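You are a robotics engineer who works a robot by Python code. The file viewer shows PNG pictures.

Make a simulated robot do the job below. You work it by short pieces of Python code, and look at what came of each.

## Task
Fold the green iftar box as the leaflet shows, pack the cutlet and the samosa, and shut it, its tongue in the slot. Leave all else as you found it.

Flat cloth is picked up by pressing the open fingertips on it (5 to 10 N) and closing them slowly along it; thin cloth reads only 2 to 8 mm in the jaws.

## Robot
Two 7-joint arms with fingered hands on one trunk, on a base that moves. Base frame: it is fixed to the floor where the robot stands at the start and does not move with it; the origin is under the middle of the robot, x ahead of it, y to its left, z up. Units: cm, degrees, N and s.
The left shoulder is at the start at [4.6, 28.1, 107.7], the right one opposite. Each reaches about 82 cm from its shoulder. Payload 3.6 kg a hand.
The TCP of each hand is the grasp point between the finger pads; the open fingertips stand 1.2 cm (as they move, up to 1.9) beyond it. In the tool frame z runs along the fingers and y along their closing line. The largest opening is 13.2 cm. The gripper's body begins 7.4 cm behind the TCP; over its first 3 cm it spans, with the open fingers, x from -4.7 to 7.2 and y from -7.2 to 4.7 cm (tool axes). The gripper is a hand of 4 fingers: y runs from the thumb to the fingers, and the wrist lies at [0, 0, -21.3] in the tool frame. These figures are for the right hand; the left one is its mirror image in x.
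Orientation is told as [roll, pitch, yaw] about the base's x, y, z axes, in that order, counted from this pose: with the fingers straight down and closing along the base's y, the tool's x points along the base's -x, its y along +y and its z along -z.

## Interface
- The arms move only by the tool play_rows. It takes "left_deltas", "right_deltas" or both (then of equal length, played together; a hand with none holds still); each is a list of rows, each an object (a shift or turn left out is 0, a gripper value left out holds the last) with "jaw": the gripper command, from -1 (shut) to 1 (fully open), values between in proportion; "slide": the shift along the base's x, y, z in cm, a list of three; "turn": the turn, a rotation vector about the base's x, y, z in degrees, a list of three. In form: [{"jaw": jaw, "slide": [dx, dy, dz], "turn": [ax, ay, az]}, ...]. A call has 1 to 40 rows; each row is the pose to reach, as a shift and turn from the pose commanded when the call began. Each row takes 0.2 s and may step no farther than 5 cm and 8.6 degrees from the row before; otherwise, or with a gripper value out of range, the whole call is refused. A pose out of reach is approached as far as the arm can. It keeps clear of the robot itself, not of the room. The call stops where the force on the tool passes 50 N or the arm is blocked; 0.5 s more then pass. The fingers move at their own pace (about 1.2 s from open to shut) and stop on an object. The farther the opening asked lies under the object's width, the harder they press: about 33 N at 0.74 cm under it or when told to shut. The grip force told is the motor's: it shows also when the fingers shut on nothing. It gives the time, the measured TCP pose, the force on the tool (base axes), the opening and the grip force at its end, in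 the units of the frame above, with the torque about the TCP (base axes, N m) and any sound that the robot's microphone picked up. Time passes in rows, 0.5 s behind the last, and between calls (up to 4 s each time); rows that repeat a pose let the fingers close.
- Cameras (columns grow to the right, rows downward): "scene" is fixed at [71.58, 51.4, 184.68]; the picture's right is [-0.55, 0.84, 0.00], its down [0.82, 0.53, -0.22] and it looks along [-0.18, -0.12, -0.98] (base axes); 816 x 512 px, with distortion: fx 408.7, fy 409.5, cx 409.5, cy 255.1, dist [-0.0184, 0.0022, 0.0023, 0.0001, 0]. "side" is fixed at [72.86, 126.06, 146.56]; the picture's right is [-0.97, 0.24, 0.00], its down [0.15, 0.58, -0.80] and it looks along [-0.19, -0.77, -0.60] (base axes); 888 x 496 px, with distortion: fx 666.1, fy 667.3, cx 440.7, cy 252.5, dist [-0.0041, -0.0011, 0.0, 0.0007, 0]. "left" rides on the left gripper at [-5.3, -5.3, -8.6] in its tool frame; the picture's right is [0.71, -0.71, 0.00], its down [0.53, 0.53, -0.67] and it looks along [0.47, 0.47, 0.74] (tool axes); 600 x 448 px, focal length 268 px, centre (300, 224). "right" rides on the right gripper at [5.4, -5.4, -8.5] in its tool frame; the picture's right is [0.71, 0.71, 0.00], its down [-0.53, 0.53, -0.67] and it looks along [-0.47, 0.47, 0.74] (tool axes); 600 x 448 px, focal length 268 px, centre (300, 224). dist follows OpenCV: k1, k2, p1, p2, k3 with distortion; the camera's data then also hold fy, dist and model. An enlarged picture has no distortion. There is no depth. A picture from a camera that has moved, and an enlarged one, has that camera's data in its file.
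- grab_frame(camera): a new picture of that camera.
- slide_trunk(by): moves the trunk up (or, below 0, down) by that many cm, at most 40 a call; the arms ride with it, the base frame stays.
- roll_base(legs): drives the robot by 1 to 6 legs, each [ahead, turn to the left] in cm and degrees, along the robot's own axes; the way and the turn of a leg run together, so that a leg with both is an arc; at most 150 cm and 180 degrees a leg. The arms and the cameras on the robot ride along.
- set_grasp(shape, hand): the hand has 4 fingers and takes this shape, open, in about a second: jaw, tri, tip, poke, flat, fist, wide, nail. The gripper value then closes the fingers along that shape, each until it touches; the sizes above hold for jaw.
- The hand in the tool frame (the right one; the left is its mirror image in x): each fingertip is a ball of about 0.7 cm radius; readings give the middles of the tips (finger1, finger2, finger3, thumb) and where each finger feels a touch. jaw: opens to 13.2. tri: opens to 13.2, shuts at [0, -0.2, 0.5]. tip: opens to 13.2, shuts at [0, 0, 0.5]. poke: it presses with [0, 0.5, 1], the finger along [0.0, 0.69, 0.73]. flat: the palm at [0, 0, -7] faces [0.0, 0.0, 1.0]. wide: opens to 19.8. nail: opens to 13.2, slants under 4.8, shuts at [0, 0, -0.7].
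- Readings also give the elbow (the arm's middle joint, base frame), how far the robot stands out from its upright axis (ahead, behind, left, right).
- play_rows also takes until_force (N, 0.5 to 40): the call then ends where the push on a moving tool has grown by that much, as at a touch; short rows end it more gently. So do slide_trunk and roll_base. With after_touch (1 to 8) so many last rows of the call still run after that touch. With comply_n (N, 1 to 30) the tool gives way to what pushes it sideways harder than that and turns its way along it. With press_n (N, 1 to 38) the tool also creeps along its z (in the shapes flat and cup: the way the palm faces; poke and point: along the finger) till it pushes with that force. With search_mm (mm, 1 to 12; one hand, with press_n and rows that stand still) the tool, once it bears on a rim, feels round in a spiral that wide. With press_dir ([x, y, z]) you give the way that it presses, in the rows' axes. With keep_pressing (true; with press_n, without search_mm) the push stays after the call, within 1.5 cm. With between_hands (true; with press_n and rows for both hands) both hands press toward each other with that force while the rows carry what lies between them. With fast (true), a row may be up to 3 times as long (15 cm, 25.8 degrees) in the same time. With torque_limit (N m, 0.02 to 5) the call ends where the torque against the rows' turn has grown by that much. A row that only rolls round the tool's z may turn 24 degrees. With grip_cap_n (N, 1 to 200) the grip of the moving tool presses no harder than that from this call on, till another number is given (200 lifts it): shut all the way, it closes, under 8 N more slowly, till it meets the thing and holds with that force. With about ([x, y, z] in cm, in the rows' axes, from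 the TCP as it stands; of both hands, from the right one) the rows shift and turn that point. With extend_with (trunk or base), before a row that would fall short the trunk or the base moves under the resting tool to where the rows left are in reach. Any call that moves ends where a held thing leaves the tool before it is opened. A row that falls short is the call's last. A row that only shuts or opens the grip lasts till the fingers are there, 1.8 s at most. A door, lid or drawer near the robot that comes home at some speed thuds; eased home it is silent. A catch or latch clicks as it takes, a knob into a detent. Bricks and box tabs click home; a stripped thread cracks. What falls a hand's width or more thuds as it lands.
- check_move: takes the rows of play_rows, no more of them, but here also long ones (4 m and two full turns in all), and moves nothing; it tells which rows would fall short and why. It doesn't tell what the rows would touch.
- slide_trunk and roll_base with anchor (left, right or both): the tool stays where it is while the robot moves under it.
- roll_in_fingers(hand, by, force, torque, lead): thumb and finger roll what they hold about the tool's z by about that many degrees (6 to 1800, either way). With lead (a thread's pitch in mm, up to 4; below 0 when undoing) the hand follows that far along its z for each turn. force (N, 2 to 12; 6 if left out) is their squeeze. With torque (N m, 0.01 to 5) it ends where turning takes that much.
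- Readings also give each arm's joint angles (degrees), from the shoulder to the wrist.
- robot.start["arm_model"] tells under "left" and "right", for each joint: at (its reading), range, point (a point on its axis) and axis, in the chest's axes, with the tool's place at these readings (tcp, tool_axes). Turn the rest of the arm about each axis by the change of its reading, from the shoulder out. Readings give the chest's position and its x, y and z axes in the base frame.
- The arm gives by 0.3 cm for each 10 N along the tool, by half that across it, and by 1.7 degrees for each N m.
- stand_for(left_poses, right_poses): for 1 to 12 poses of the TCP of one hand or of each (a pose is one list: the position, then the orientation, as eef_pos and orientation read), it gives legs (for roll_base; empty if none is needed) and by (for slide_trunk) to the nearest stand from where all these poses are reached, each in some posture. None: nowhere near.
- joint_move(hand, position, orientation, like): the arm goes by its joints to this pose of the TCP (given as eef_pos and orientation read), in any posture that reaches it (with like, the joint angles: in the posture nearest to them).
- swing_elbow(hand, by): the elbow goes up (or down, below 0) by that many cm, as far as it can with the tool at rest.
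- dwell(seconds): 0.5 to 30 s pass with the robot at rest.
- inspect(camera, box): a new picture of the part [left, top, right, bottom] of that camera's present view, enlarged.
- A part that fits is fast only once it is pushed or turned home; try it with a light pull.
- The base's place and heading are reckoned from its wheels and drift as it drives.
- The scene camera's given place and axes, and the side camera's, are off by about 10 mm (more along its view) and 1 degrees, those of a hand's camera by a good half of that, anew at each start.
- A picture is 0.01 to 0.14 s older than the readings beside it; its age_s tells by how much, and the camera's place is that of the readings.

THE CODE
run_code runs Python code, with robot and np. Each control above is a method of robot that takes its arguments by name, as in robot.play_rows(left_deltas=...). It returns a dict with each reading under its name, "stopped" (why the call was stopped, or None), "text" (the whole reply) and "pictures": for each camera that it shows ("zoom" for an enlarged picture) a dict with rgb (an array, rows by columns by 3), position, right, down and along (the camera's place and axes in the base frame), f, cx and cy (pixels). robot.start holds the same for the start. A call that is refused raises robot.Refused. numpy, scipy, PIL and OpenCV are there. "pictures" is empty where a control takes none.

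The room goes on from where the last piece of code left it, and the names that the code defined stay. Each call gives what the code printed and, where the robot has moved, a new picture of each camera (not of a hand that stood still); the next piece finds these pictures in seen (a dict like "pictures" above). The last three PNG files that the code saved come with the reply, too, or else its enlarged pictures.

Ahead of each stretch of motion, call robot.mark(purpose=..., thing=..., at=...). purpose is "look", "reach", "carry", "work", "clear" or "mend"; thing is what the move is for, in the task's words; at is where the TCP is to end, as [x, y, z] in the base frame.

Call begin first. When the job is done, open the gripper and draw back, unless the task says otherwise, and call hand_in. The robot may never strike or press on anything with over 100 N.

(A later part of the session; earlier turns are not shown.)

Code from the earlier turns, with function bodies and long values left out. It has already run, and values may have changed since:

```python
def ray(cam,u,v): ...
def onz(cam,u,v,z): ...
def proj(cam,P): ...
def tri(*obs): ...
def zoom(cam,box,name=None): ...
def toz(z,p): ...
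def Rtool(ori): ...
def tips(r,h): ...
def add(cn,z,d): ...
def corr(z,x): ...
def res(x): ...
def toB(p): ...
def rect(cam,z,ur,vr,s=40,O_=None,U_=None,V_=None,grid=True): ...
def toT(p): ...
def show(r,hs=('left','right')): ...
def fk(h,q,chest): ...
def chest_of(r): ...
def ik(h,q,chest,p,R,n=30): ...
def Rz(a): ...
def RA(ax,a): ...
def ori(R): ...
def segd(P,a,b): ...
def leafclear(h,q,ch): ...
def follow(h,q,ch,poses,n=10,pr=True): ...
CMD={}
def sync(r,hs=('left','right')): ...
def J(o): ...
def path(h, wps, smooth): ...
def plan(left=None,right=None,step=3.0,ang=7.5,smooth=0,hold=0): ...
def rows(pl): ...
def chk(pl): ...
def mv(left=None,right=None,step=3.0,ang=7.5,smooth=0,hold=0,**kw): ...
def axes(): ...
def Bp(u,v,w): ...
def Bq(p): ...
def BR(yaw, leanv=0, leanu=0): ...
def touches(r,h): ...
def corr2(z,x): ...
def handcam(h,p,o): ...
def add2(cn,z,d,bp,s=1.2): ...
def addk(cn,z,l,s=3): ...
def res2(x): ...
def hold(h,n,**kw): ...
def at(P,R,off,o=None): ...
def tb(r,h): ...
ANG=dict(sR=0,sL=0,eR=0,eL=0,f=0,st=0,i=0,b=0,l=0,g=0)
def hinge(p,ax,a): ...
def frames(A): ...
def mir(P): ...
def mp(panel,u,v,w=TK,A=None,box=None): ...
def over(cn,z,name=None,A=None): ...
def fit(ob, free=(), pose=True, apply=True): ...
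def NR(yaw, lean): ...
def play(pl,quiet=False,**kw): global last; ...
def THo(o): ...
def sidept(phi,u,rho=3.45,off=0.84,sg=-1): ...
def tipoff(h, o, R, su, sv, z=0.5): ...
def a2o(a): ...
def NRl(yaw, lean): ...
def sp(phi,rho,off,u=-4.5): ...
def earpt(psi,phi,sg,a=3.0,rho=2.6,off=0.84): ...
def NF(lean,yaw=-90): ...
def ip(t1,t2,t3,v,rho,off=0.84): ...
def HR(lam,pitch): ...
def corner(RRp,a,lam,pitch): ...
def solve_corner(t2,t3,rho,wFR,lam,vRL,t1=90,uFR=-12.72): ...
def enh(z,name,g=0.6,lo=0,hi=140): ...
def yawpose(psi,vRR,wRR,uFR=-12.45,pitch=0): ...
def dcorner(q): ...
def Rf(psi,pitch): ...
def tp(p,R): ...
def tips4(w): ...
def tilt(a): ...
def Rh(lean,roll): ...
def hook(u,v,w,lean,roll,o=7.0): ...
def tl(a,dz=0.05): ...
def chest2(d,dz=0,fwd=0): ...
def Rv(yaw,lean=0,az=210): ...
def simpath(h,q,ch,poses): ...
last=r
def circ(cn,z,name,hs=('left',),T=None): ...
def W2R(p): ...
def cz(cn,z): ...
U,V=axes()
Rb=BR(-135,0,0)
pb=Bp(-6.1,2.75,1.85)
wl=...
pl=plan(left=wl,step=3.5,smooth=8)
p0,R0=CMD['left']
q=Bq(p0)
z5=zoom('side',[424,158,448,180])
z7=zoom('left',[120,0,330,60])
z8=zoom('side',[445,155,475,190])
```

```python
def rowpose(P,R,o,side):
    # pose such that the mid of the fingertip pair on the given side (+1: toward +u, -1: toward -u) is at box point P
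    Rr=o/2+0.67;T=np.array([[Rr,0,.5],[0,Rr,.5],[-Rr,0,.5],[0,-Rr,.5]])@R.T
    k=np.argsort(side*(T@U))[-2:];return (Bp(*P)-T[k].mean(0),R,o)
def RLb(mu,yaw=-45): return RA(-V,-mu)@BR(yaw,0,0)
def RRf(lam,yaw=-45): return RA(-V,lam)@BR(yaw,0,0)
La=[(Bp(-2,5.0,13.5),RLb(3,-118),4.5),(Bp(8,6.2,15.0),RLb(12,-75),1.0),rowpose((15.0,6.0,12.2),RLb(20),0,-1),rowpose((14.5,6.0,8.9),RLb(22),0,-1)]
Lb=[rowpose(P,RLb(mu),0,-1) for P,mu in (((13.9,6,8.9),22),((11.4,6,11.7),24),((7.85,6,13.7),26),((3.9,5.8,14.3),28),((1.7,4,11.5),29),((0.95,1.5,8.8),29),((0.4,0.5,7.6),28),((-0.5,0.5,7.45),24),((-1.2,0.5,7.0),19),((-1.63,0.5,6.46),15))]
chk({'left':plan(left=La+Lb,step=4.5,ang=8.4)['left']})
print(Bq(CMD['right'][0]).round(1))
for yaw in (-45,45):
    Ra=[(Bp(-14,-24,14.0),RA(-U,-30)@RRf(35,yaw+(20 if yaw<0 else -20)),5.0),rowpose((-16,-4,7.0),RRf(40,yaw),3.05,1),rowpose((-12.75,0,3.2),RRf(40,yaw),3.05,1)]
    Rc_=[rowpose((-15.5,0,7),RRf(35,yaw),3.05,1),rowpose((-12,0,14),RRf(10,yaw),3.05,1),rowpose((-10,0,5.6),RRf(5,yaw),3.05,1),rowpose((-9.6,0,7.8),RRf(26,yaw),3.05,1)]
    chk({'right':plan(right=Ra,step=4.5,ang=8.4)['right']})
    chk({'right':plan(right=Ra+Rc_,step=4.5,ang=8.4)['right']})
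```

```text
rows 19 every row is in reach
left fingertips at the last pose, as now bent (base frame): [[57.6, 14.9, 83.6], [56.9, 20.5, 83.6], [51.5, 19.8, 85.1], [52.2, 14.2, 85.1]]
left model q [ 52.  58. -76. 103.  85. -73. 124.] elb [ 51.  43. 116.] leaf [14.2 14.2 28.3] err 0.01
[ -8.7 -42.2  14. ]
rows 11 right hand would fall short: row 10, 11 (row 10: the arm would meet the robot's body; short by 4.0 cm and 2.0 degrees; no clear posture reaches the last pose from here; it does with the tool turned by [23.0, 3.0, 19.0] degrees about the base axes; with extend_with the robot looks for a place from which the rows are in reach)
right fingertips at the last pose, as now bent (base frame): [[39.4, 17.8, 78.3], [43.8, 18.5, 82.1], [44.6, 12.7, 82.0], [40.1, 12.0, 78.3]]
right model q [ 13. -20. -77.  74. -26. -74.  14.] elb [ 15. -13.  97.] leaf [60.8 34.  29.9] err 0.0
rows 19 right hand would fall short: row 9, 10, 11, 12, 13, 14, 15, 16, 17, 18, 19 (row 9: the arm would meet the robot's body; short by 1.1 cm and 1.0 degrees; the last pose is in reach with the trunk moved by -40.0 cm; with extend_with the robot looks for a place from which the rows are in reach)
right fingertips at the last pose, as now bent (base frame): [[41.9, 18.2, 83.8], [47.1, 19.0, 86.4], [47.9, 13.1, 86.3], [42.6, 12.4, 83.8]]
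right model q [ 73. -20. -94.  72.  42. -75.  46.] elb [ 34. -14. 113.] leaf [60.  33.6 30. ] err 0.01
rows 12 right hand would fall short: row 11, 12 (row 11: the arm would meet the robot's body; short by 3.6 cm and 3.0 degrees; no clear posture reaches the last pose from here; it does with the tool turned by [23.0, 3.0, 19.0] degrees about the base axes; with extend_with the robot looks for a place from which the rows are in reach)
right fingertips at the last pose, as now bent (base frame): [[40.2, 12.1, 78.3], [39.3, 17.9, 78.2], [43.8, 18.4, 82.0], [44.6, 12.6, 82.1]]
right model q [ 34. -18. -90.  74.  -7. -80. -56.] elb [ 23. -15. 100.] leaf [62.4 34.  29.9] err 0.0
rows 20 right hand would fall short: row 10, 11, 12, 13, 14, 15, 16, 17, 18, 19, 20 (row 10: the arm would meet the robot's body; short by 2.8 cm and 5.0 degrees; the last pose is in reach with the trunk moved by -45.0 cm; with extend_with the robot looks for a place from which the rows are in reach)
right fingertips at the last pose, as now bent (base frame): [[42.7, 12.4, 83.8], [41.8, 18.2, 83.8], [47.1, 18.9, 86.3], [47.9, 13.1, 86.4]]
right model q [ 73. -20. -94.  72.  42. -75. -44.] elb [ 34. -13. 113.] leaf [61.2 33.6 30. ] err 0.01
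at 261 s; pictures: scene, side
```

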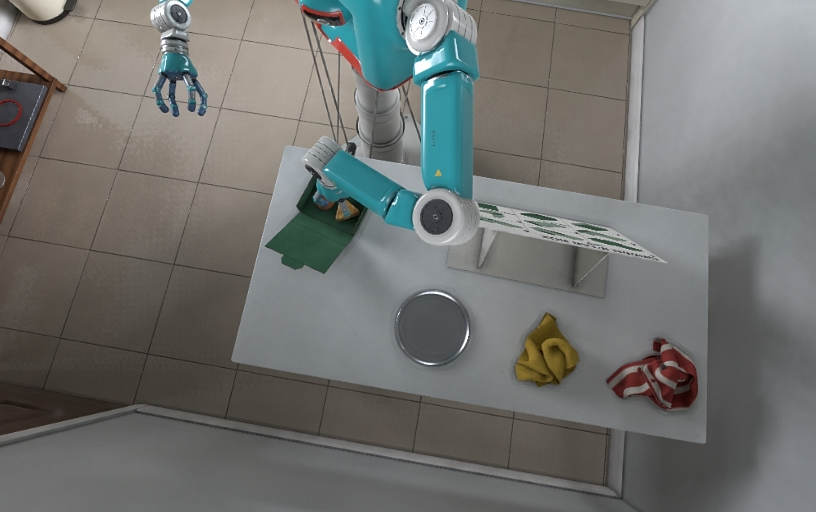

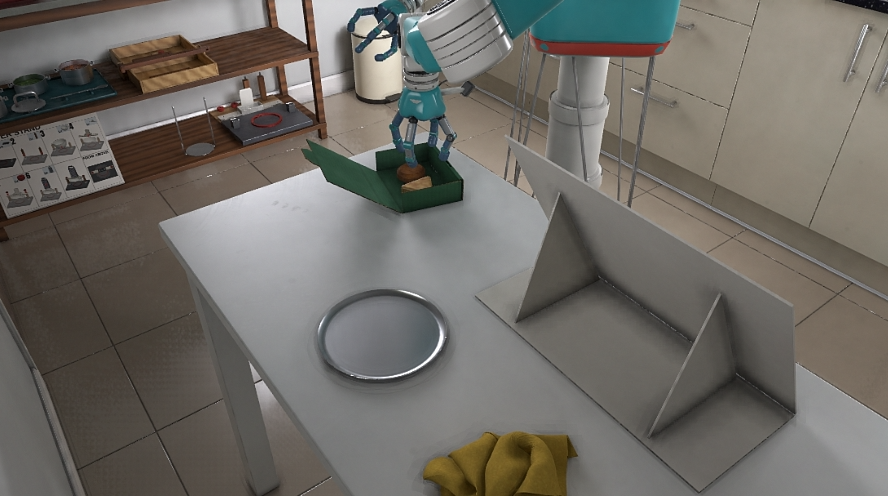

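```python
def RRs(lam,rho,yaw=-45): return RA(-V,lam)@RA(-U,-rho)@BR(yaw,0,0)
def tipsB(w):
    p,R,o=w;Rr=o/2+0.67
    return Bq(p+np.array([[Rr,0,.5],[0,Rr,.5],[-Rr,0,.5],[0,-Rr,.5]])@R.T)
def one(P,R,o,k):
    Rr=o/2+0.67;T=np.array([[Rr,0,.5],[0,Rr,.5],[-Rr,0,.5],[0,-Rr,.5]])@R.T
    return (Bp(*P)-T[k],R,o)
print(tipsB((Bp(0,0,0),RRs(0,0,-45),3.05)).round(1).tolist(),tipsB((Bp(0,0,0),RRs(0,0,45),3.05)).round(1).tolist())
for yaw in (-45,45):
  for rho in (20,35,48):
    k=int(np.argmax(tipsB((Bp(0,0,0),RRs(0,0,yaw),3.05))@[1,-1,0]))
    Ra=[(Bp(-12,-22,14.0),RRs(35,rho+10,yaw+(20 if yaw<0 else -20)),5.0),one((-15,-5,7.0),RRs(35,rho,yaw),3.05,k),one((-12.75,-2,2.8),RRs(35,rho,yaw),3.05,k),
        one((-15.5,-2,7),RRs(30,rho,yaw),3.05,k),one((-12,-1,14),RRs(10,rho,yaw),3.05,k),one((-10,-1,5.6),RRs(5,rho,yaw),3.05,k),one((-9.6,-1,7.8),RRs(26,rho,yaw),3.05,k)]
    pl={'right':plan(right=Ra,step=4.5,ang=8.4)['right']}
    print(yaw,rho,k,len(pl['right']),robot.check_move(**rows(pl))['text'].split('\n')[0][:230])
```

```text
[[-1.6, 1.6, -0.5], [1.6, 1.6, -0.5], [1.6, -1.6, -0.5], [-1.6, -1.6, -0.5]] [[-1.6, -1.6, -0.5], [-1.6, 1.6, -0.5], [1.6, 1.6, -0.5], [1.6, -1.6, -0.5]]
-45 20 2 19 right hand would fall short: row 16, 17, 18 (row 16: the arm would meet the robot's body; short by 4.3 cm and 3.0 degrees; another posture of the arm reaches the last pose; with extend_with the robot looks for a place from which t
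-45 35 2 19 every row is in reach
-45 48 2 19 every row is in reach
45 20 3 20 right hand would fall short: row 17, 18, 19 (row 17: the arm would meet the robot's body; short by 4.3 cm and 3.0 degrees; the last pose is in reach with the trunk moved by -35.0 cm; with extend_with the robot looks for a place fr
45 35 3 20 every row is in reach
45 48 3 20 every row is in reach
at 261 s; pictures: scene, side
```

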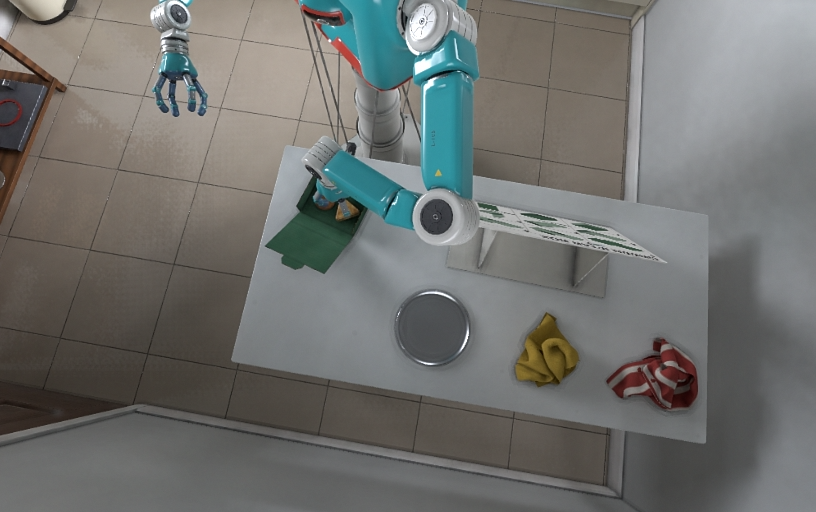

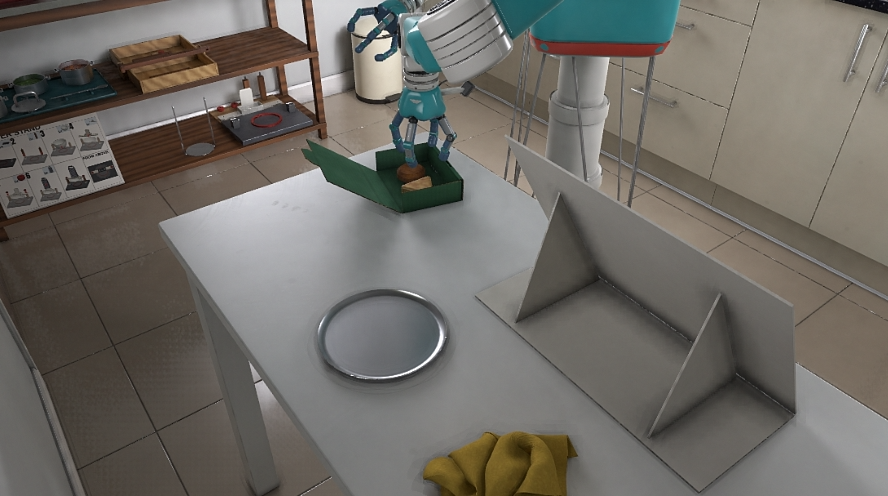

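```python
Rblk=Rz(-12)@RRs(35,24,45)
blk=one((-12.68,-1.2,2.95),Rblk,3.05,3);print(tipsB(blk).round(2).tolist())
Ra=[(Bp(-14,-24,12.5),RRs(38,40,22),5.0),one((-16.0,-6,6.0),Rz(-8)@RRs(35,27,45),3.05,3),one((-13.8,-1.6,3.1),Rblk,3.05,3),blk]
pl=plan(left=La,right=Ra,step=3.5,ang=8.2,smooth=8);chk(pl)
print([Bq(p).round(1).tolist() for p,R,j in pl['left']])
```

```text
[[-15.17, -0.67, 1.17], [-15.29, 2.25, 2.2], [-12.8, 1.72, 3.98], [-12.68, -1.2, 2.95]]
rows 16 right hand would fall short: row 15, 16 (row 15: the arm would meet the robot's body; short by 1.1 cm and 1.0 degrees; the last pose is in reach with the trunk moved by -15.0 cm; with extend_with the robot looks for a place from which the rows are in reach)
left fingertips at the last pose, as now bent (base frame): [[72.7, 22.5, 85.7], [72.0, 28.1, 85.7], [66.8, 27.4, 87.8], [67.5, 21.8, 87.8]]
right fingertips at the last pose, as now bent (base frame): [[40.0, 13.3, 77.9], [38.9, 18.7, 79.8], [43.7, 18.3, 83.2], [44.8, 12.8, 81.3]]
left model q [ 60.  50. -73.  53. 101. -87.  82.] elb [ 53.  38. 117.] leaf [14.8 14.5 28.5] err 0.01
right model q [ 22. -10. -78.  85.  -7. -63. -65.] elb [ 18. -19.  96.] leaf [65.7 39.  29.8] err 0.0
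[[-5.3, 3.2, 10.0], [-4.6, 3.6, 10.8], [-3.8, 4.0, 11.6], [-3.0, 4.4, 12.3], [-2.1, 4.8, 13.0], [-0.9, 5.1, 13.5], [0.7, 5.3, 13.9], [2.3, 5.5, 14.1], [4.0, 5.7, 14.4], [5.7, 5.9, 14.6], [7.5, 6.1, 14.7], [9.5, 6.1, 14.4], [11.6, 6.1, 13.8], [13.5, 6.1, 13.2], [15.0, 6.0, 12.5], [15.1, 6.0, 9.2]]
at 261 s; pictures: scene, side
```

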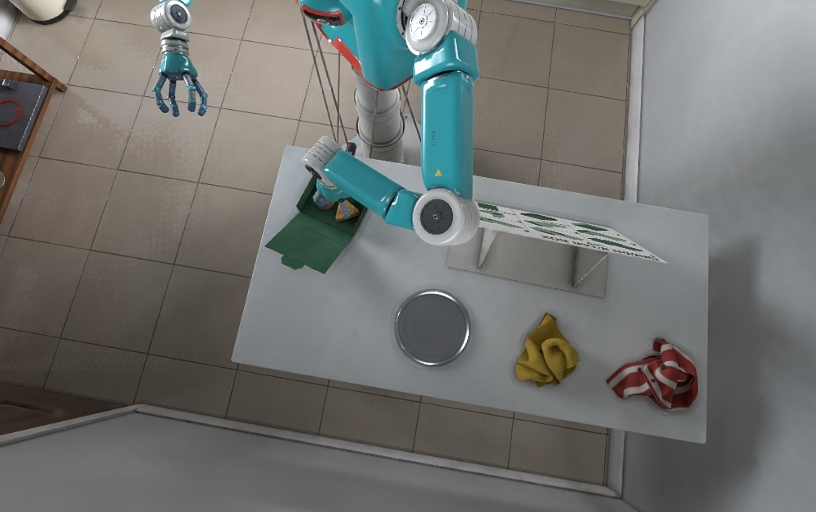

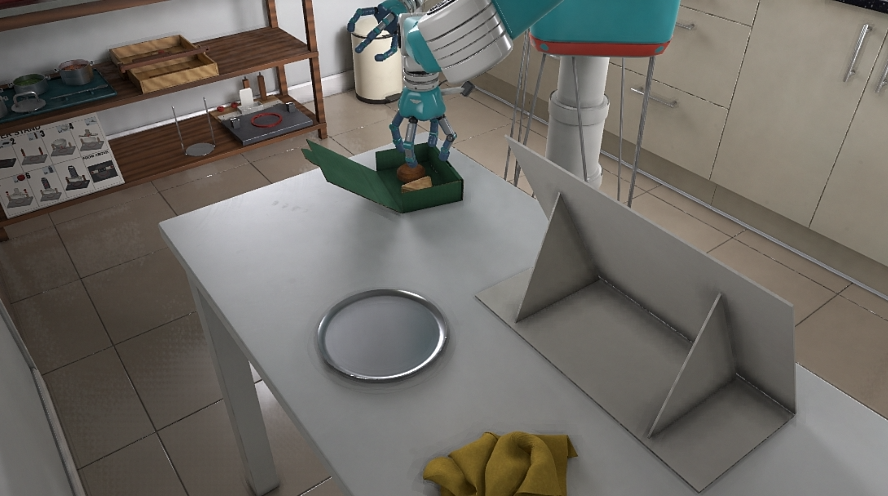

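```python
Rblk=Rz(-14)@RRs(30,33,45)
blk=one((-12.72,-2.6,2.7),Rblk,3.05,3);print(tipsB(blk).round(2).tolist())
Ra=[(Bp(-14,-24,12.5),RRs(36,44,22),5.0),one((-16.0,-7,6.0),Rz(-8)@RRs(30,36,45),3.05,3),one((-13.9,-3.0,2.9),Rblk,3.05,3),blk]
pl=plan(left=La,right=Ra,step=3.5,ang=8.2,smooth=8);chk(pl)
print([Bq(p).round(1).tolist() for p,R,j in pl['right']])
```

```text
[[-15.33, -1.95, 1.15], [-15.52, 0.78, 2.61], [-12.91, 0.13, 4.16], [-12.72, -2.6, 2.7]]
rows 16 every row is in reach
left fingertips at the last pose, as now bent (base frame): [[72.7, 22.5, 85.7], [72.0, 28.1, 85.7], [66.8, 27.4, 87.8], [67.5, 21.8, 87.8]]
right fingertips at the last pose, as now bent (base frame): [[39.9, 12.1, 77.8], [38.8, 17.2, 80.5], [43.9, 16.6, 83.4], [45.0, 11.5, 80.7]]
left model q [ 60.  50. -73.  53. 101. -87.  82.] elb [ 53.  38. 117.] leaf [14.8 14.5 28.5] err 0.01
right model q [ 22.  -4. -74.  89.   4. -56. -70.] elb [ 18. -22.  96.] leaf [68.8 42.8 31.3] err 0.0
[[-9.7, -38.9, 13.7], [-10.6, -35.6, 13.5], [-11.6, -32.4, 13.2], [-12.5, -29.1, 12.9], [-13.4, -25.8, 12.5], [-14.2, -22.5, 11.8], [-15.0, -19.3, 10.9], [-15.7, -16.1, 9.8], [-16.3, -12.9, 8.8], [-17.0, -9.8, 7.7], [-17.3, -7.2, 6.7], [-17.3, -5.0, 5.7], [-16.7, -3.7, 4.9], [-16.2, -2.7, 4.1], [-15.7, -1.8, 3.5], [-14.4, -1.1, 3.0]]
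at 261 s; pictures: scene, side
```

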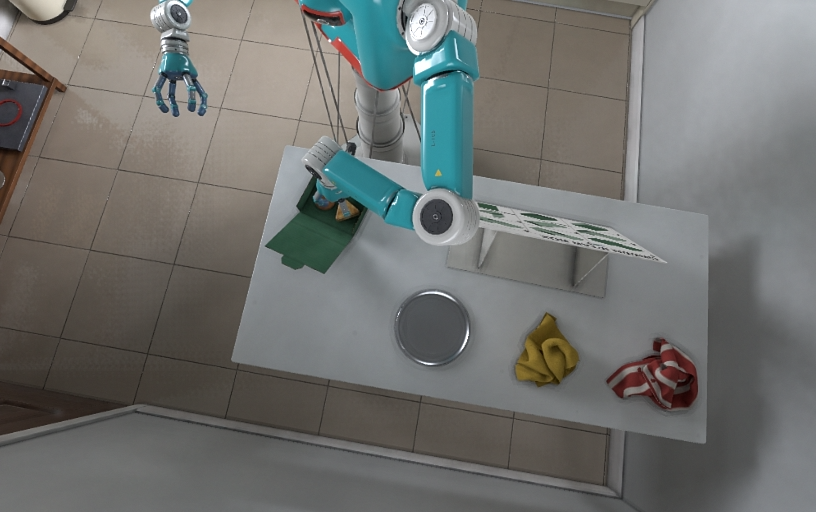

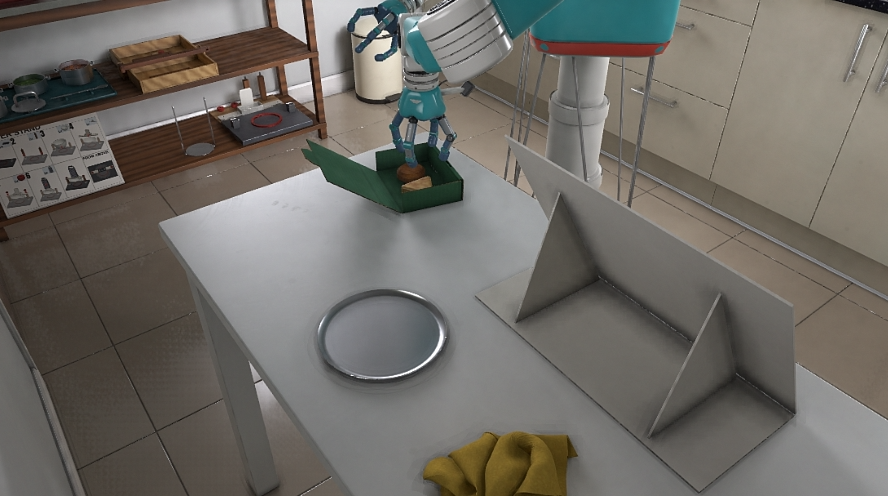

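```python
blk=one((-12.72,-2.6,2.9),Rblk,3.05,3)
Ra=[(Bp(-14,-24,12.5),RRs(36,44,22),5.0),one((-16.0,-7,6.0),Rz(-8)@RRs(30,36,45),3.05,3),one((-13.9,-3.0,3.1),Rblk,3.05,3),blk]
pl=plan(left=La,right=Ra,step=3.5,ang=8.2,smooth=8)
for h in pl:
    a,b=pl[h][-2],pl[h][-1];pl[h]=pl[h][:-1]+[(a[0]*0.35+b[0]*0.65,b[1],b[2]),b]
robot.mark(purpose='reach',thing='lid of the iftar box',at=[float(x) for x in La[-1][0].round(1)])
r=play(pl,grip_cap_n=20)
z2=zoom('side',[270,70,510,240],'a.png')
z1=zoom('scene',[250,145,395,305],'b.png')
```

```text
t 265.0 stopped None {}
  left tcp [15.11  6.02  9.45] [-16.1, 15.5, -39.5] F [-0.4, -0.2, 1.0] w 0.0 gf 19.7 tips [[15.3, 5.7, 8.9], [15.29, 6.44, 8.82], [14.55, 6.31, 9.0], [14.58, 5.6, 9.18]] touch []
  right tcp [-14.39  -1.03   3.13] [-1.5, -43.6, 48.4] F [-0.5, -0.2, -0.2] w 3.11 gf 0.0 tips [[-15.29, -1.85, 1.26], [-15.48, 0.9, 2.77], [-12.9, 0.24, 4.35], [-12.75, -2.5, 2.76]] touch []
at 265 s; pictures: scene, right, left, side, a.png, b.png
```

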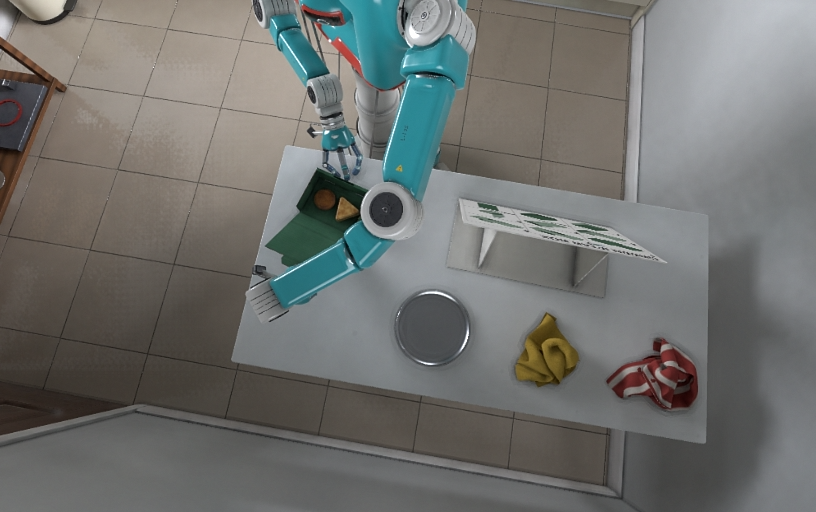

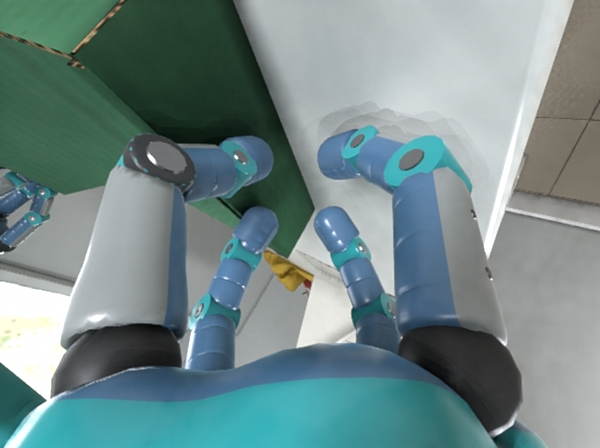

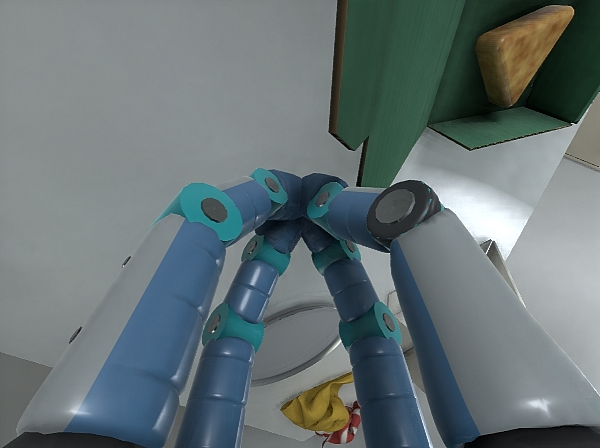

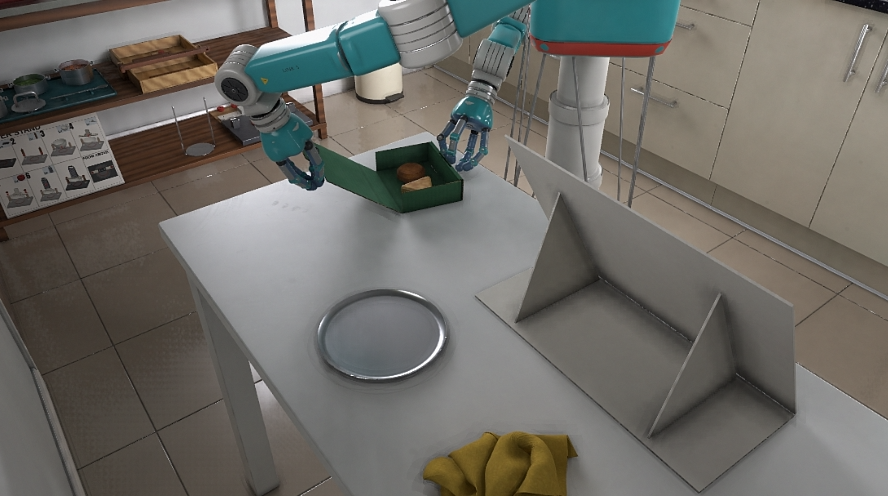

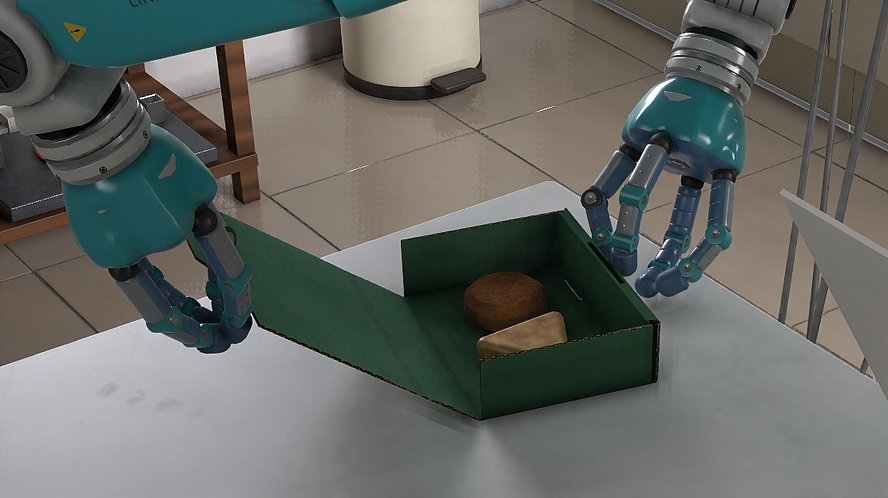

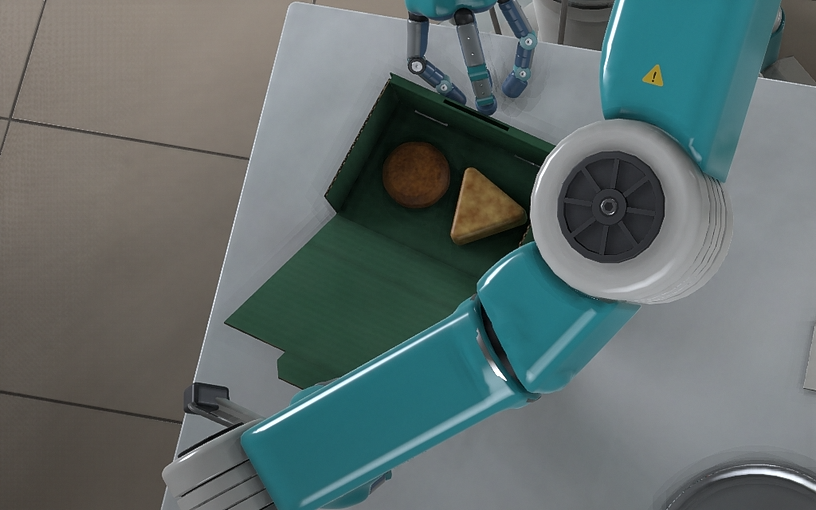

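```python
Lb=[rowpose(P,RLb(mu),0,-1) for P,mu in (((13.9,6,8.8),22),((11.4,6,11.5),24),((7.85,6,13.6),26),((3.9,5.8,14.2),28),((1.8,3.8,11.5),29),((1.05,0.8,8.9),29))]
robot.mark(purpose='work',thing='lid of the iftar box',at=[float(x) for x in Bp(-1.1,-0.8,6.8).round(1)])
r=mv(left=Lb,step=1.6,ang=6,smooth=6)
z2=zoom('side',[300,60,520,235],'a.png')
print(r['right_wrist_force'],tb(r,'right'))
```

```text
t 268.1 stopped None {}
  left tcp [1.79 0.72 8.98] [-21.2, 19.8, -40.9] F [-0.1, -0.2, 0.3] w 0.0 gf 12.1 tips [[1.94, 0.26, 8.36], [1.92, 1.13, 8.22], [1.13, 1.08, 8.6], [1.23, 0.31, 8.77]] touch []
[0.3, 0.2, -0.6] []
at 268 s; pictures: scene, left, side, a.png
```

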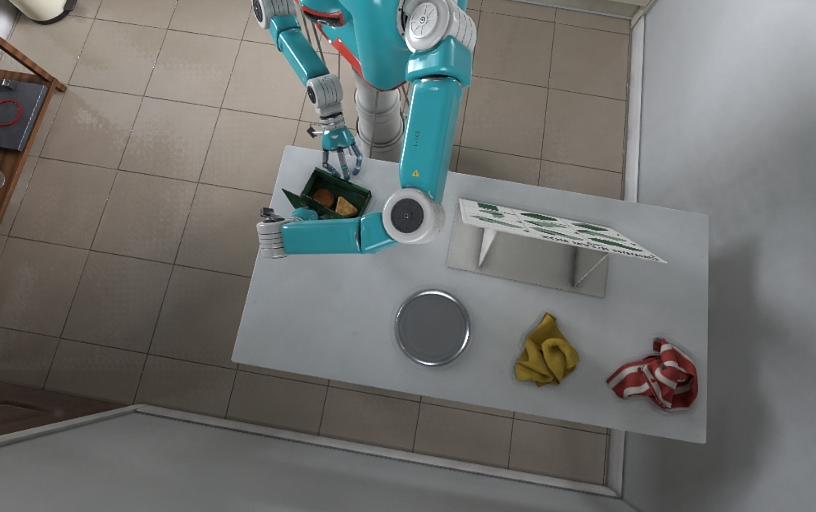

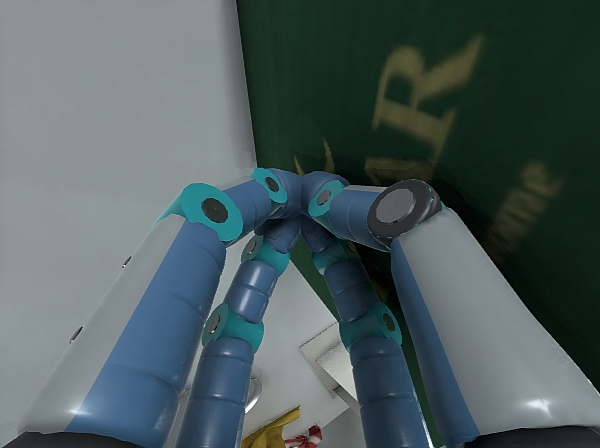

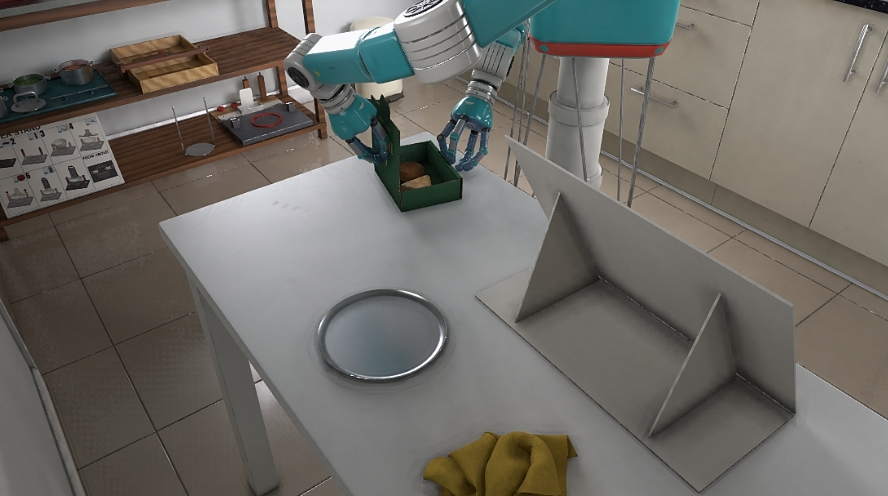

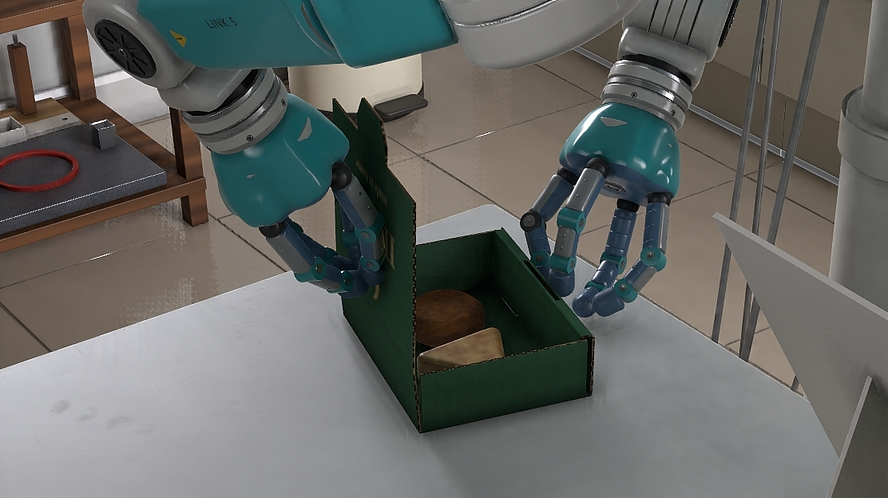

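```python
Lb=[rowpose(P,RLb(mu),0,-1) for P,mu in (((0.4,-0.4,7.6),28),((-0.5,-0.8,7.4),24),((-1.15,-0.8,7.0),19),((-1.5,-0.8,6.62),16))]
r=mv(left=Lb,step=0.6,ang=4,smooth=6,hold=2)
z2=zoom('side',[340,80,520,235],'a.png')
z1=zoom('scene',[270,145,395,255],'b.png')
print(r['right_wrist_force'],tb(r,'right'))
```

```text
t 270.0 stopped None {'left_mean force': [1.93, 1.41, 3.05], 'right_mean force': [-2.56, -0.8, 0.08]}
  left tcp [-0.79 -0.87  7.03] [-11.6, 11.4, -38.3] F [2.4, 1.7, 2.3] w 0.0 gf 19.8 tips [[-0.61, -1.27, 6.35], [-0.47, -0.39, 6.35], [-1.34, -0.53, 6.5], [-1.22, -1.17, 6.73]] touch []
[-3.1, -0.1, -0.7] [None, None, None, [-12.06, -2.68, 2.94]]
at 270 s; pictures: scene, left, side, a.png, b.png
```

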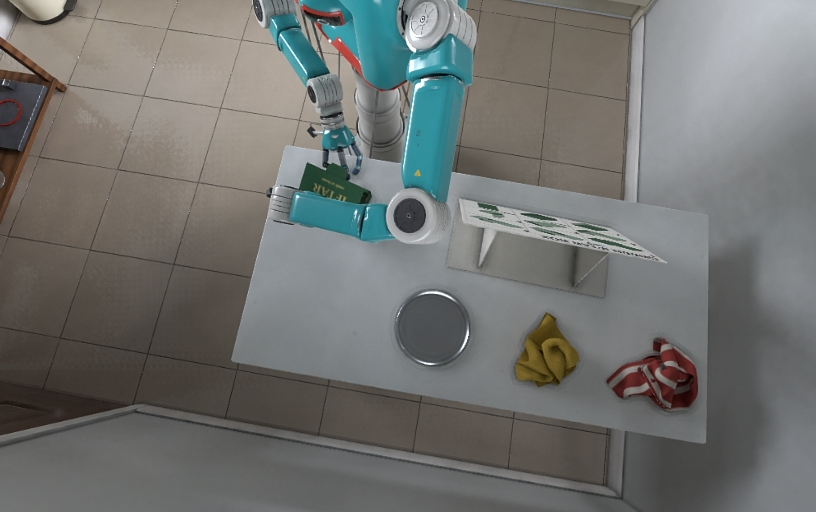

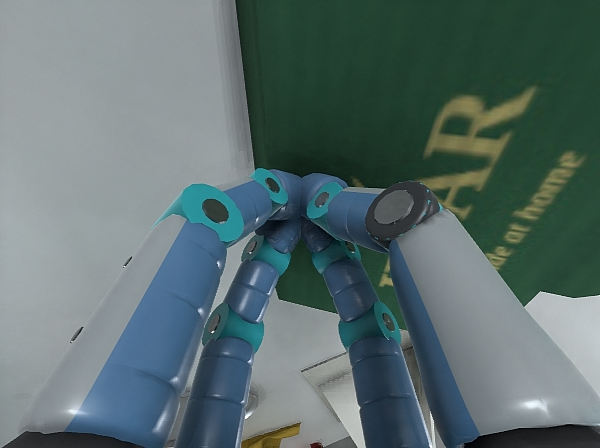

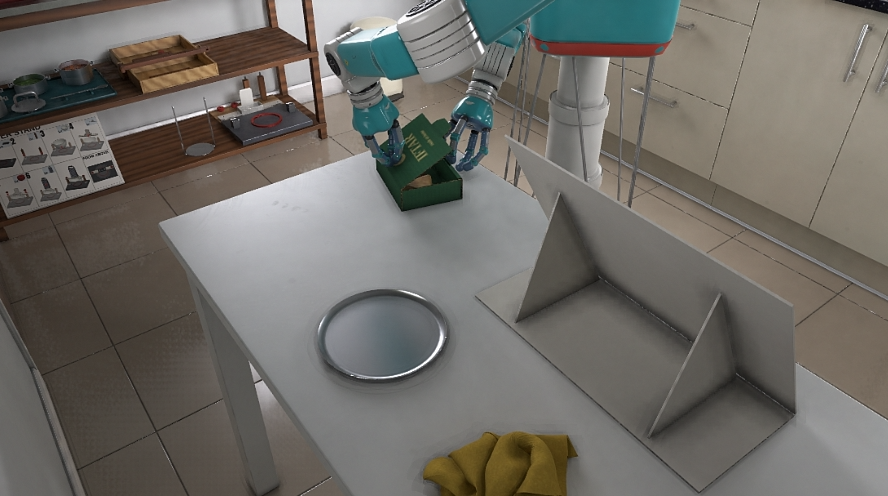

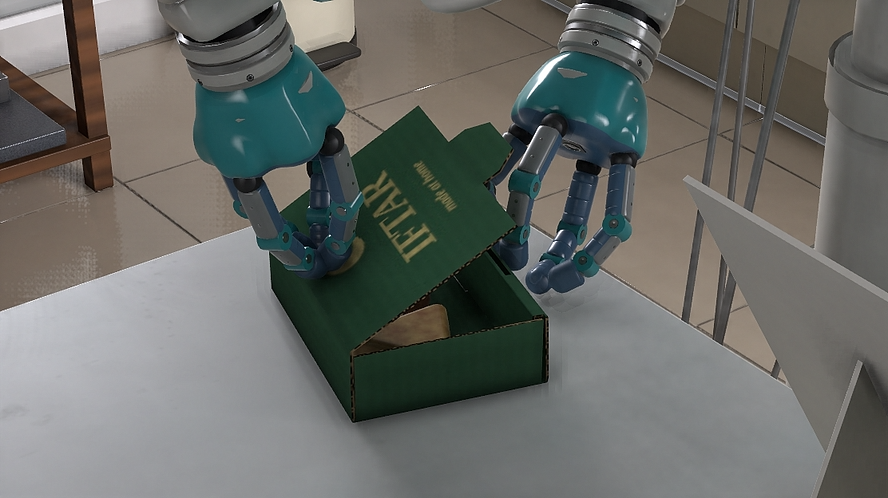

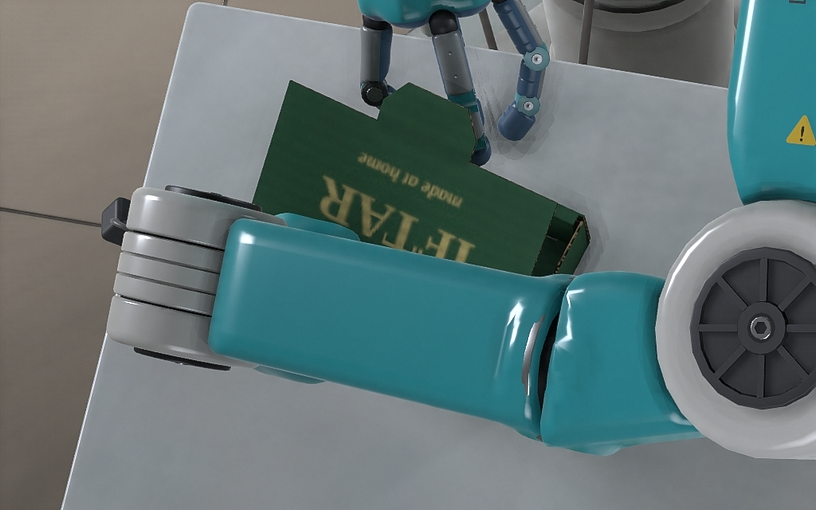

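```python
ANG.update(b=90,l=57,g=0)
fit([('scene',z1,{('l',16.33,-8.1,0):(290,80),('l',16.33,8.1,0):(558,203),('l',16.33,-2.8,0):(378,116),('l',16.33,2.8,0):(470,163),('f',-16.25,8.2,0.05):(586,216)}),
     ('side',z2,{('l',16.33,-8.1,0):(418,106),('l',16.33,8.1,0):(516,224),'sLb':(356,356),'sLf':(541,319),('l',4.73,8.1,0):(351,352)})],free=('b','l'))
U,V=axes()
print(Bq(tips(last,'left')).round(2).tolist(),Bq(tips(last,'right')).round(2).tolist())
for k in (('l',4.73,0,0.12),('l',16.33,0,0.12),('g',18.9,0,0.12)): print(Bq(mp(*k)).round(2))
over('side',z2,'a.png')
```

```text
pose [55.57 16.44] 6.87 {'b': 91.8, 'l': 56.7} res [ 0.03  0.01 -0.04  0.02 -0.06  0.23 -0.04 -0.02 -0.01 -0.07  0.08 -0.05
  0.07  0.03 -0.17  0.08  0.08  0.04  0.02 -0.01]
[[-0.35, -0.66, 6.35], [-0.24, 0.22, 6.35], [-1.1, 0.07, 6.5], [-0.97, -0.57, 6.73]] [[-15.1, -1.47, 1.32], [-15.33, 1.28, 2.82], [-12.74, 0.66, 4.4], [-12.5, -2.04, 2.89]]
[-0.04 -0.    4.78]
[-9.93  0.   10.85]
[-12.12  -0.    12.19]
at 270 s; pictures: a.png
```

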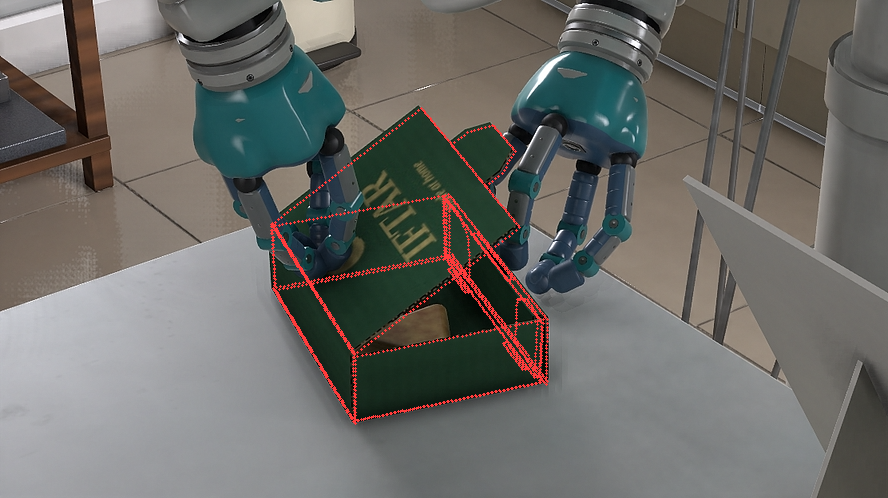

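```python
RHO=36;VT=0.2;OT=3.05
def Rr_(lam): return RRs(lam,RHO,45)
def RRp(u,w,lam,v=None): return one((u,VT if v is None else v,w),Rr_(lam),OT,3)
def FRp(u,w,lam,v=None): return one((u,VT if v is None else v,w),Rr_(lam),OT,0)
Rd=[RRp(-14.6,5.0,27,-1.8),RRp(-15.2,10.0,20,-1.2),RRp(-14.4,14.3,13,-0.4),RRp(-10.0,15.0,7),FRp(-10.9,12.7,5),FRp(-12.15,10.4,5),FRp(-12.95,8.2,5),FRp(-13.3,6.0,5)]
for w in Rd: print(tipsB(w).round(1).tolist())
pl=plan(right=Rd,step=2.2,ang=7,smooth=5);chk(pl)
```

```text
[[-17.4, -1.8, 3.6], [-18.2, 0.7, 5.2], [-15.4, 0.7, 6.6], [-14.6, -1.8, 5.0]]
[[-18.1, -1.2, 8.9], [-18.7, 1.3, 10.7], [-15.8, 1.3, 11.7], [-15.2, -1.2, 10.0]]
[[-17.4, -0.4, 13.6], [-17.8, 2.1, 15.4], [-14.8, 2.1, 16.1], [-14.4, -0.4, 14.3]]
[[-13.1, 0.2, 14.6], [-13.3, 2.7, 16.4], [-10.2, 2.7, 16.8], [-10.0, 0.2, 15.0]]
[[-10.9, 0.2, 12.7], [-11.1, 2.7, 14.5], [-8.0, 2.7, 14.8], [-7.8, 0.2, 13.0]]
[[-12.2, 0.2, 10.4], [-12.3, 2.7, 12.2], [-9.2, 2.7, 12.5], [-9.1, 0.2, 10.7]]
[[-13.0, 0.2, 8.2], [-13.1, 2.7, 10.0], [-10.0, 2.7, 10.3], [-9.9, 0.2, 8.5]]
[[-13.3, 0.2, 6.0], [-13.5, 2.7, 7.8], [-10.4, 2.7, 8.1], [-10.2, 0.2, 6.3]]
rows 14 every row is in reach
right fingertips at the last pose, as now bent (base frame): [[42.4, 15.0, 84.1], [41.9, 17.5, 85.9], [45.0, 17.9, 86.1], [45.4, 15.4, 84.4]]
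right model q [ 42. -10. -63.  74.  52. -66. -88.] elb [ 27. -20. 102.] leaf [67.2 44.  30. ] err 0.0
at 270 s; pictures: scene, side
```

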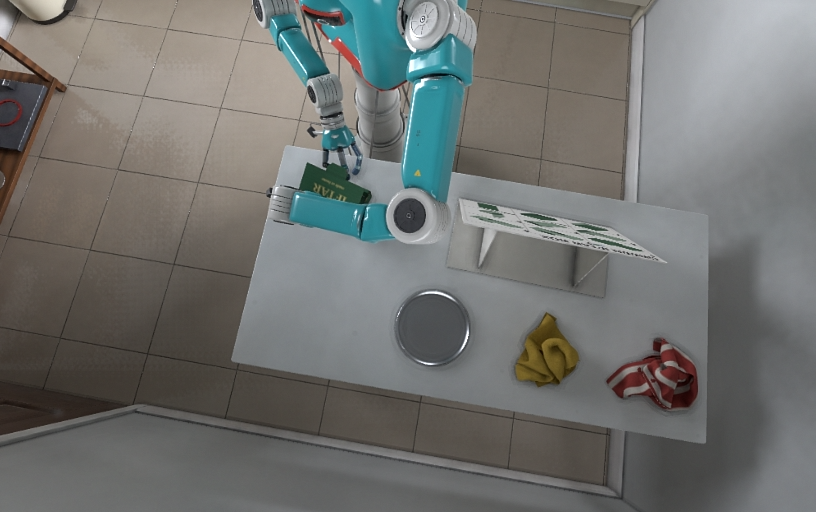

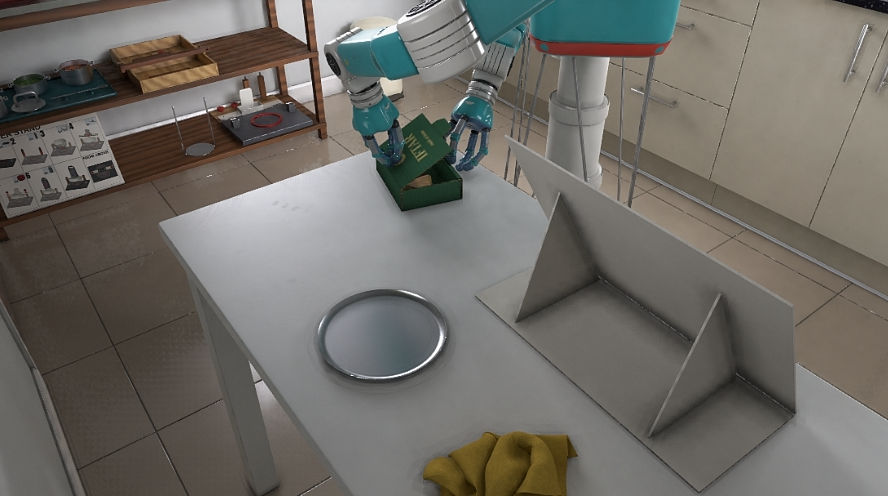

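```python
robot.mark(purpose='reach',thing='tongue of the iftar box',at=[float(x) for x in FRp(-11.2,13.4,5)[0].round(1)])
r=mv(right=Rd[:4]+[FRp(-11.2,13.5,5)],step=2.2,ang=7,smooth=5)
z2=zoom('side',[340,80,520,235],'a.png')
z1=zoom('scene',[270,145,395,255],'b.png')
print(r['left_wrist_force'])
```

```text
t 272.5 stopped None {}
  right tcp [-9.76  1.19 15.11] [23.6, -28.0, 47.4] F [-0.5, -0.1, -0.3] w 3.14 gf 0.1 tips [[-11.17, 0.23, 13.66], [-11.3, 2.77, 15.51], [-8.22, 2.76, 15.79], [-8.16, 0.17, 13.99]] touch []
[1.9, 0.0, 2.3]
at 272 s; pictures: scene, right, side, a.png, b.png
```

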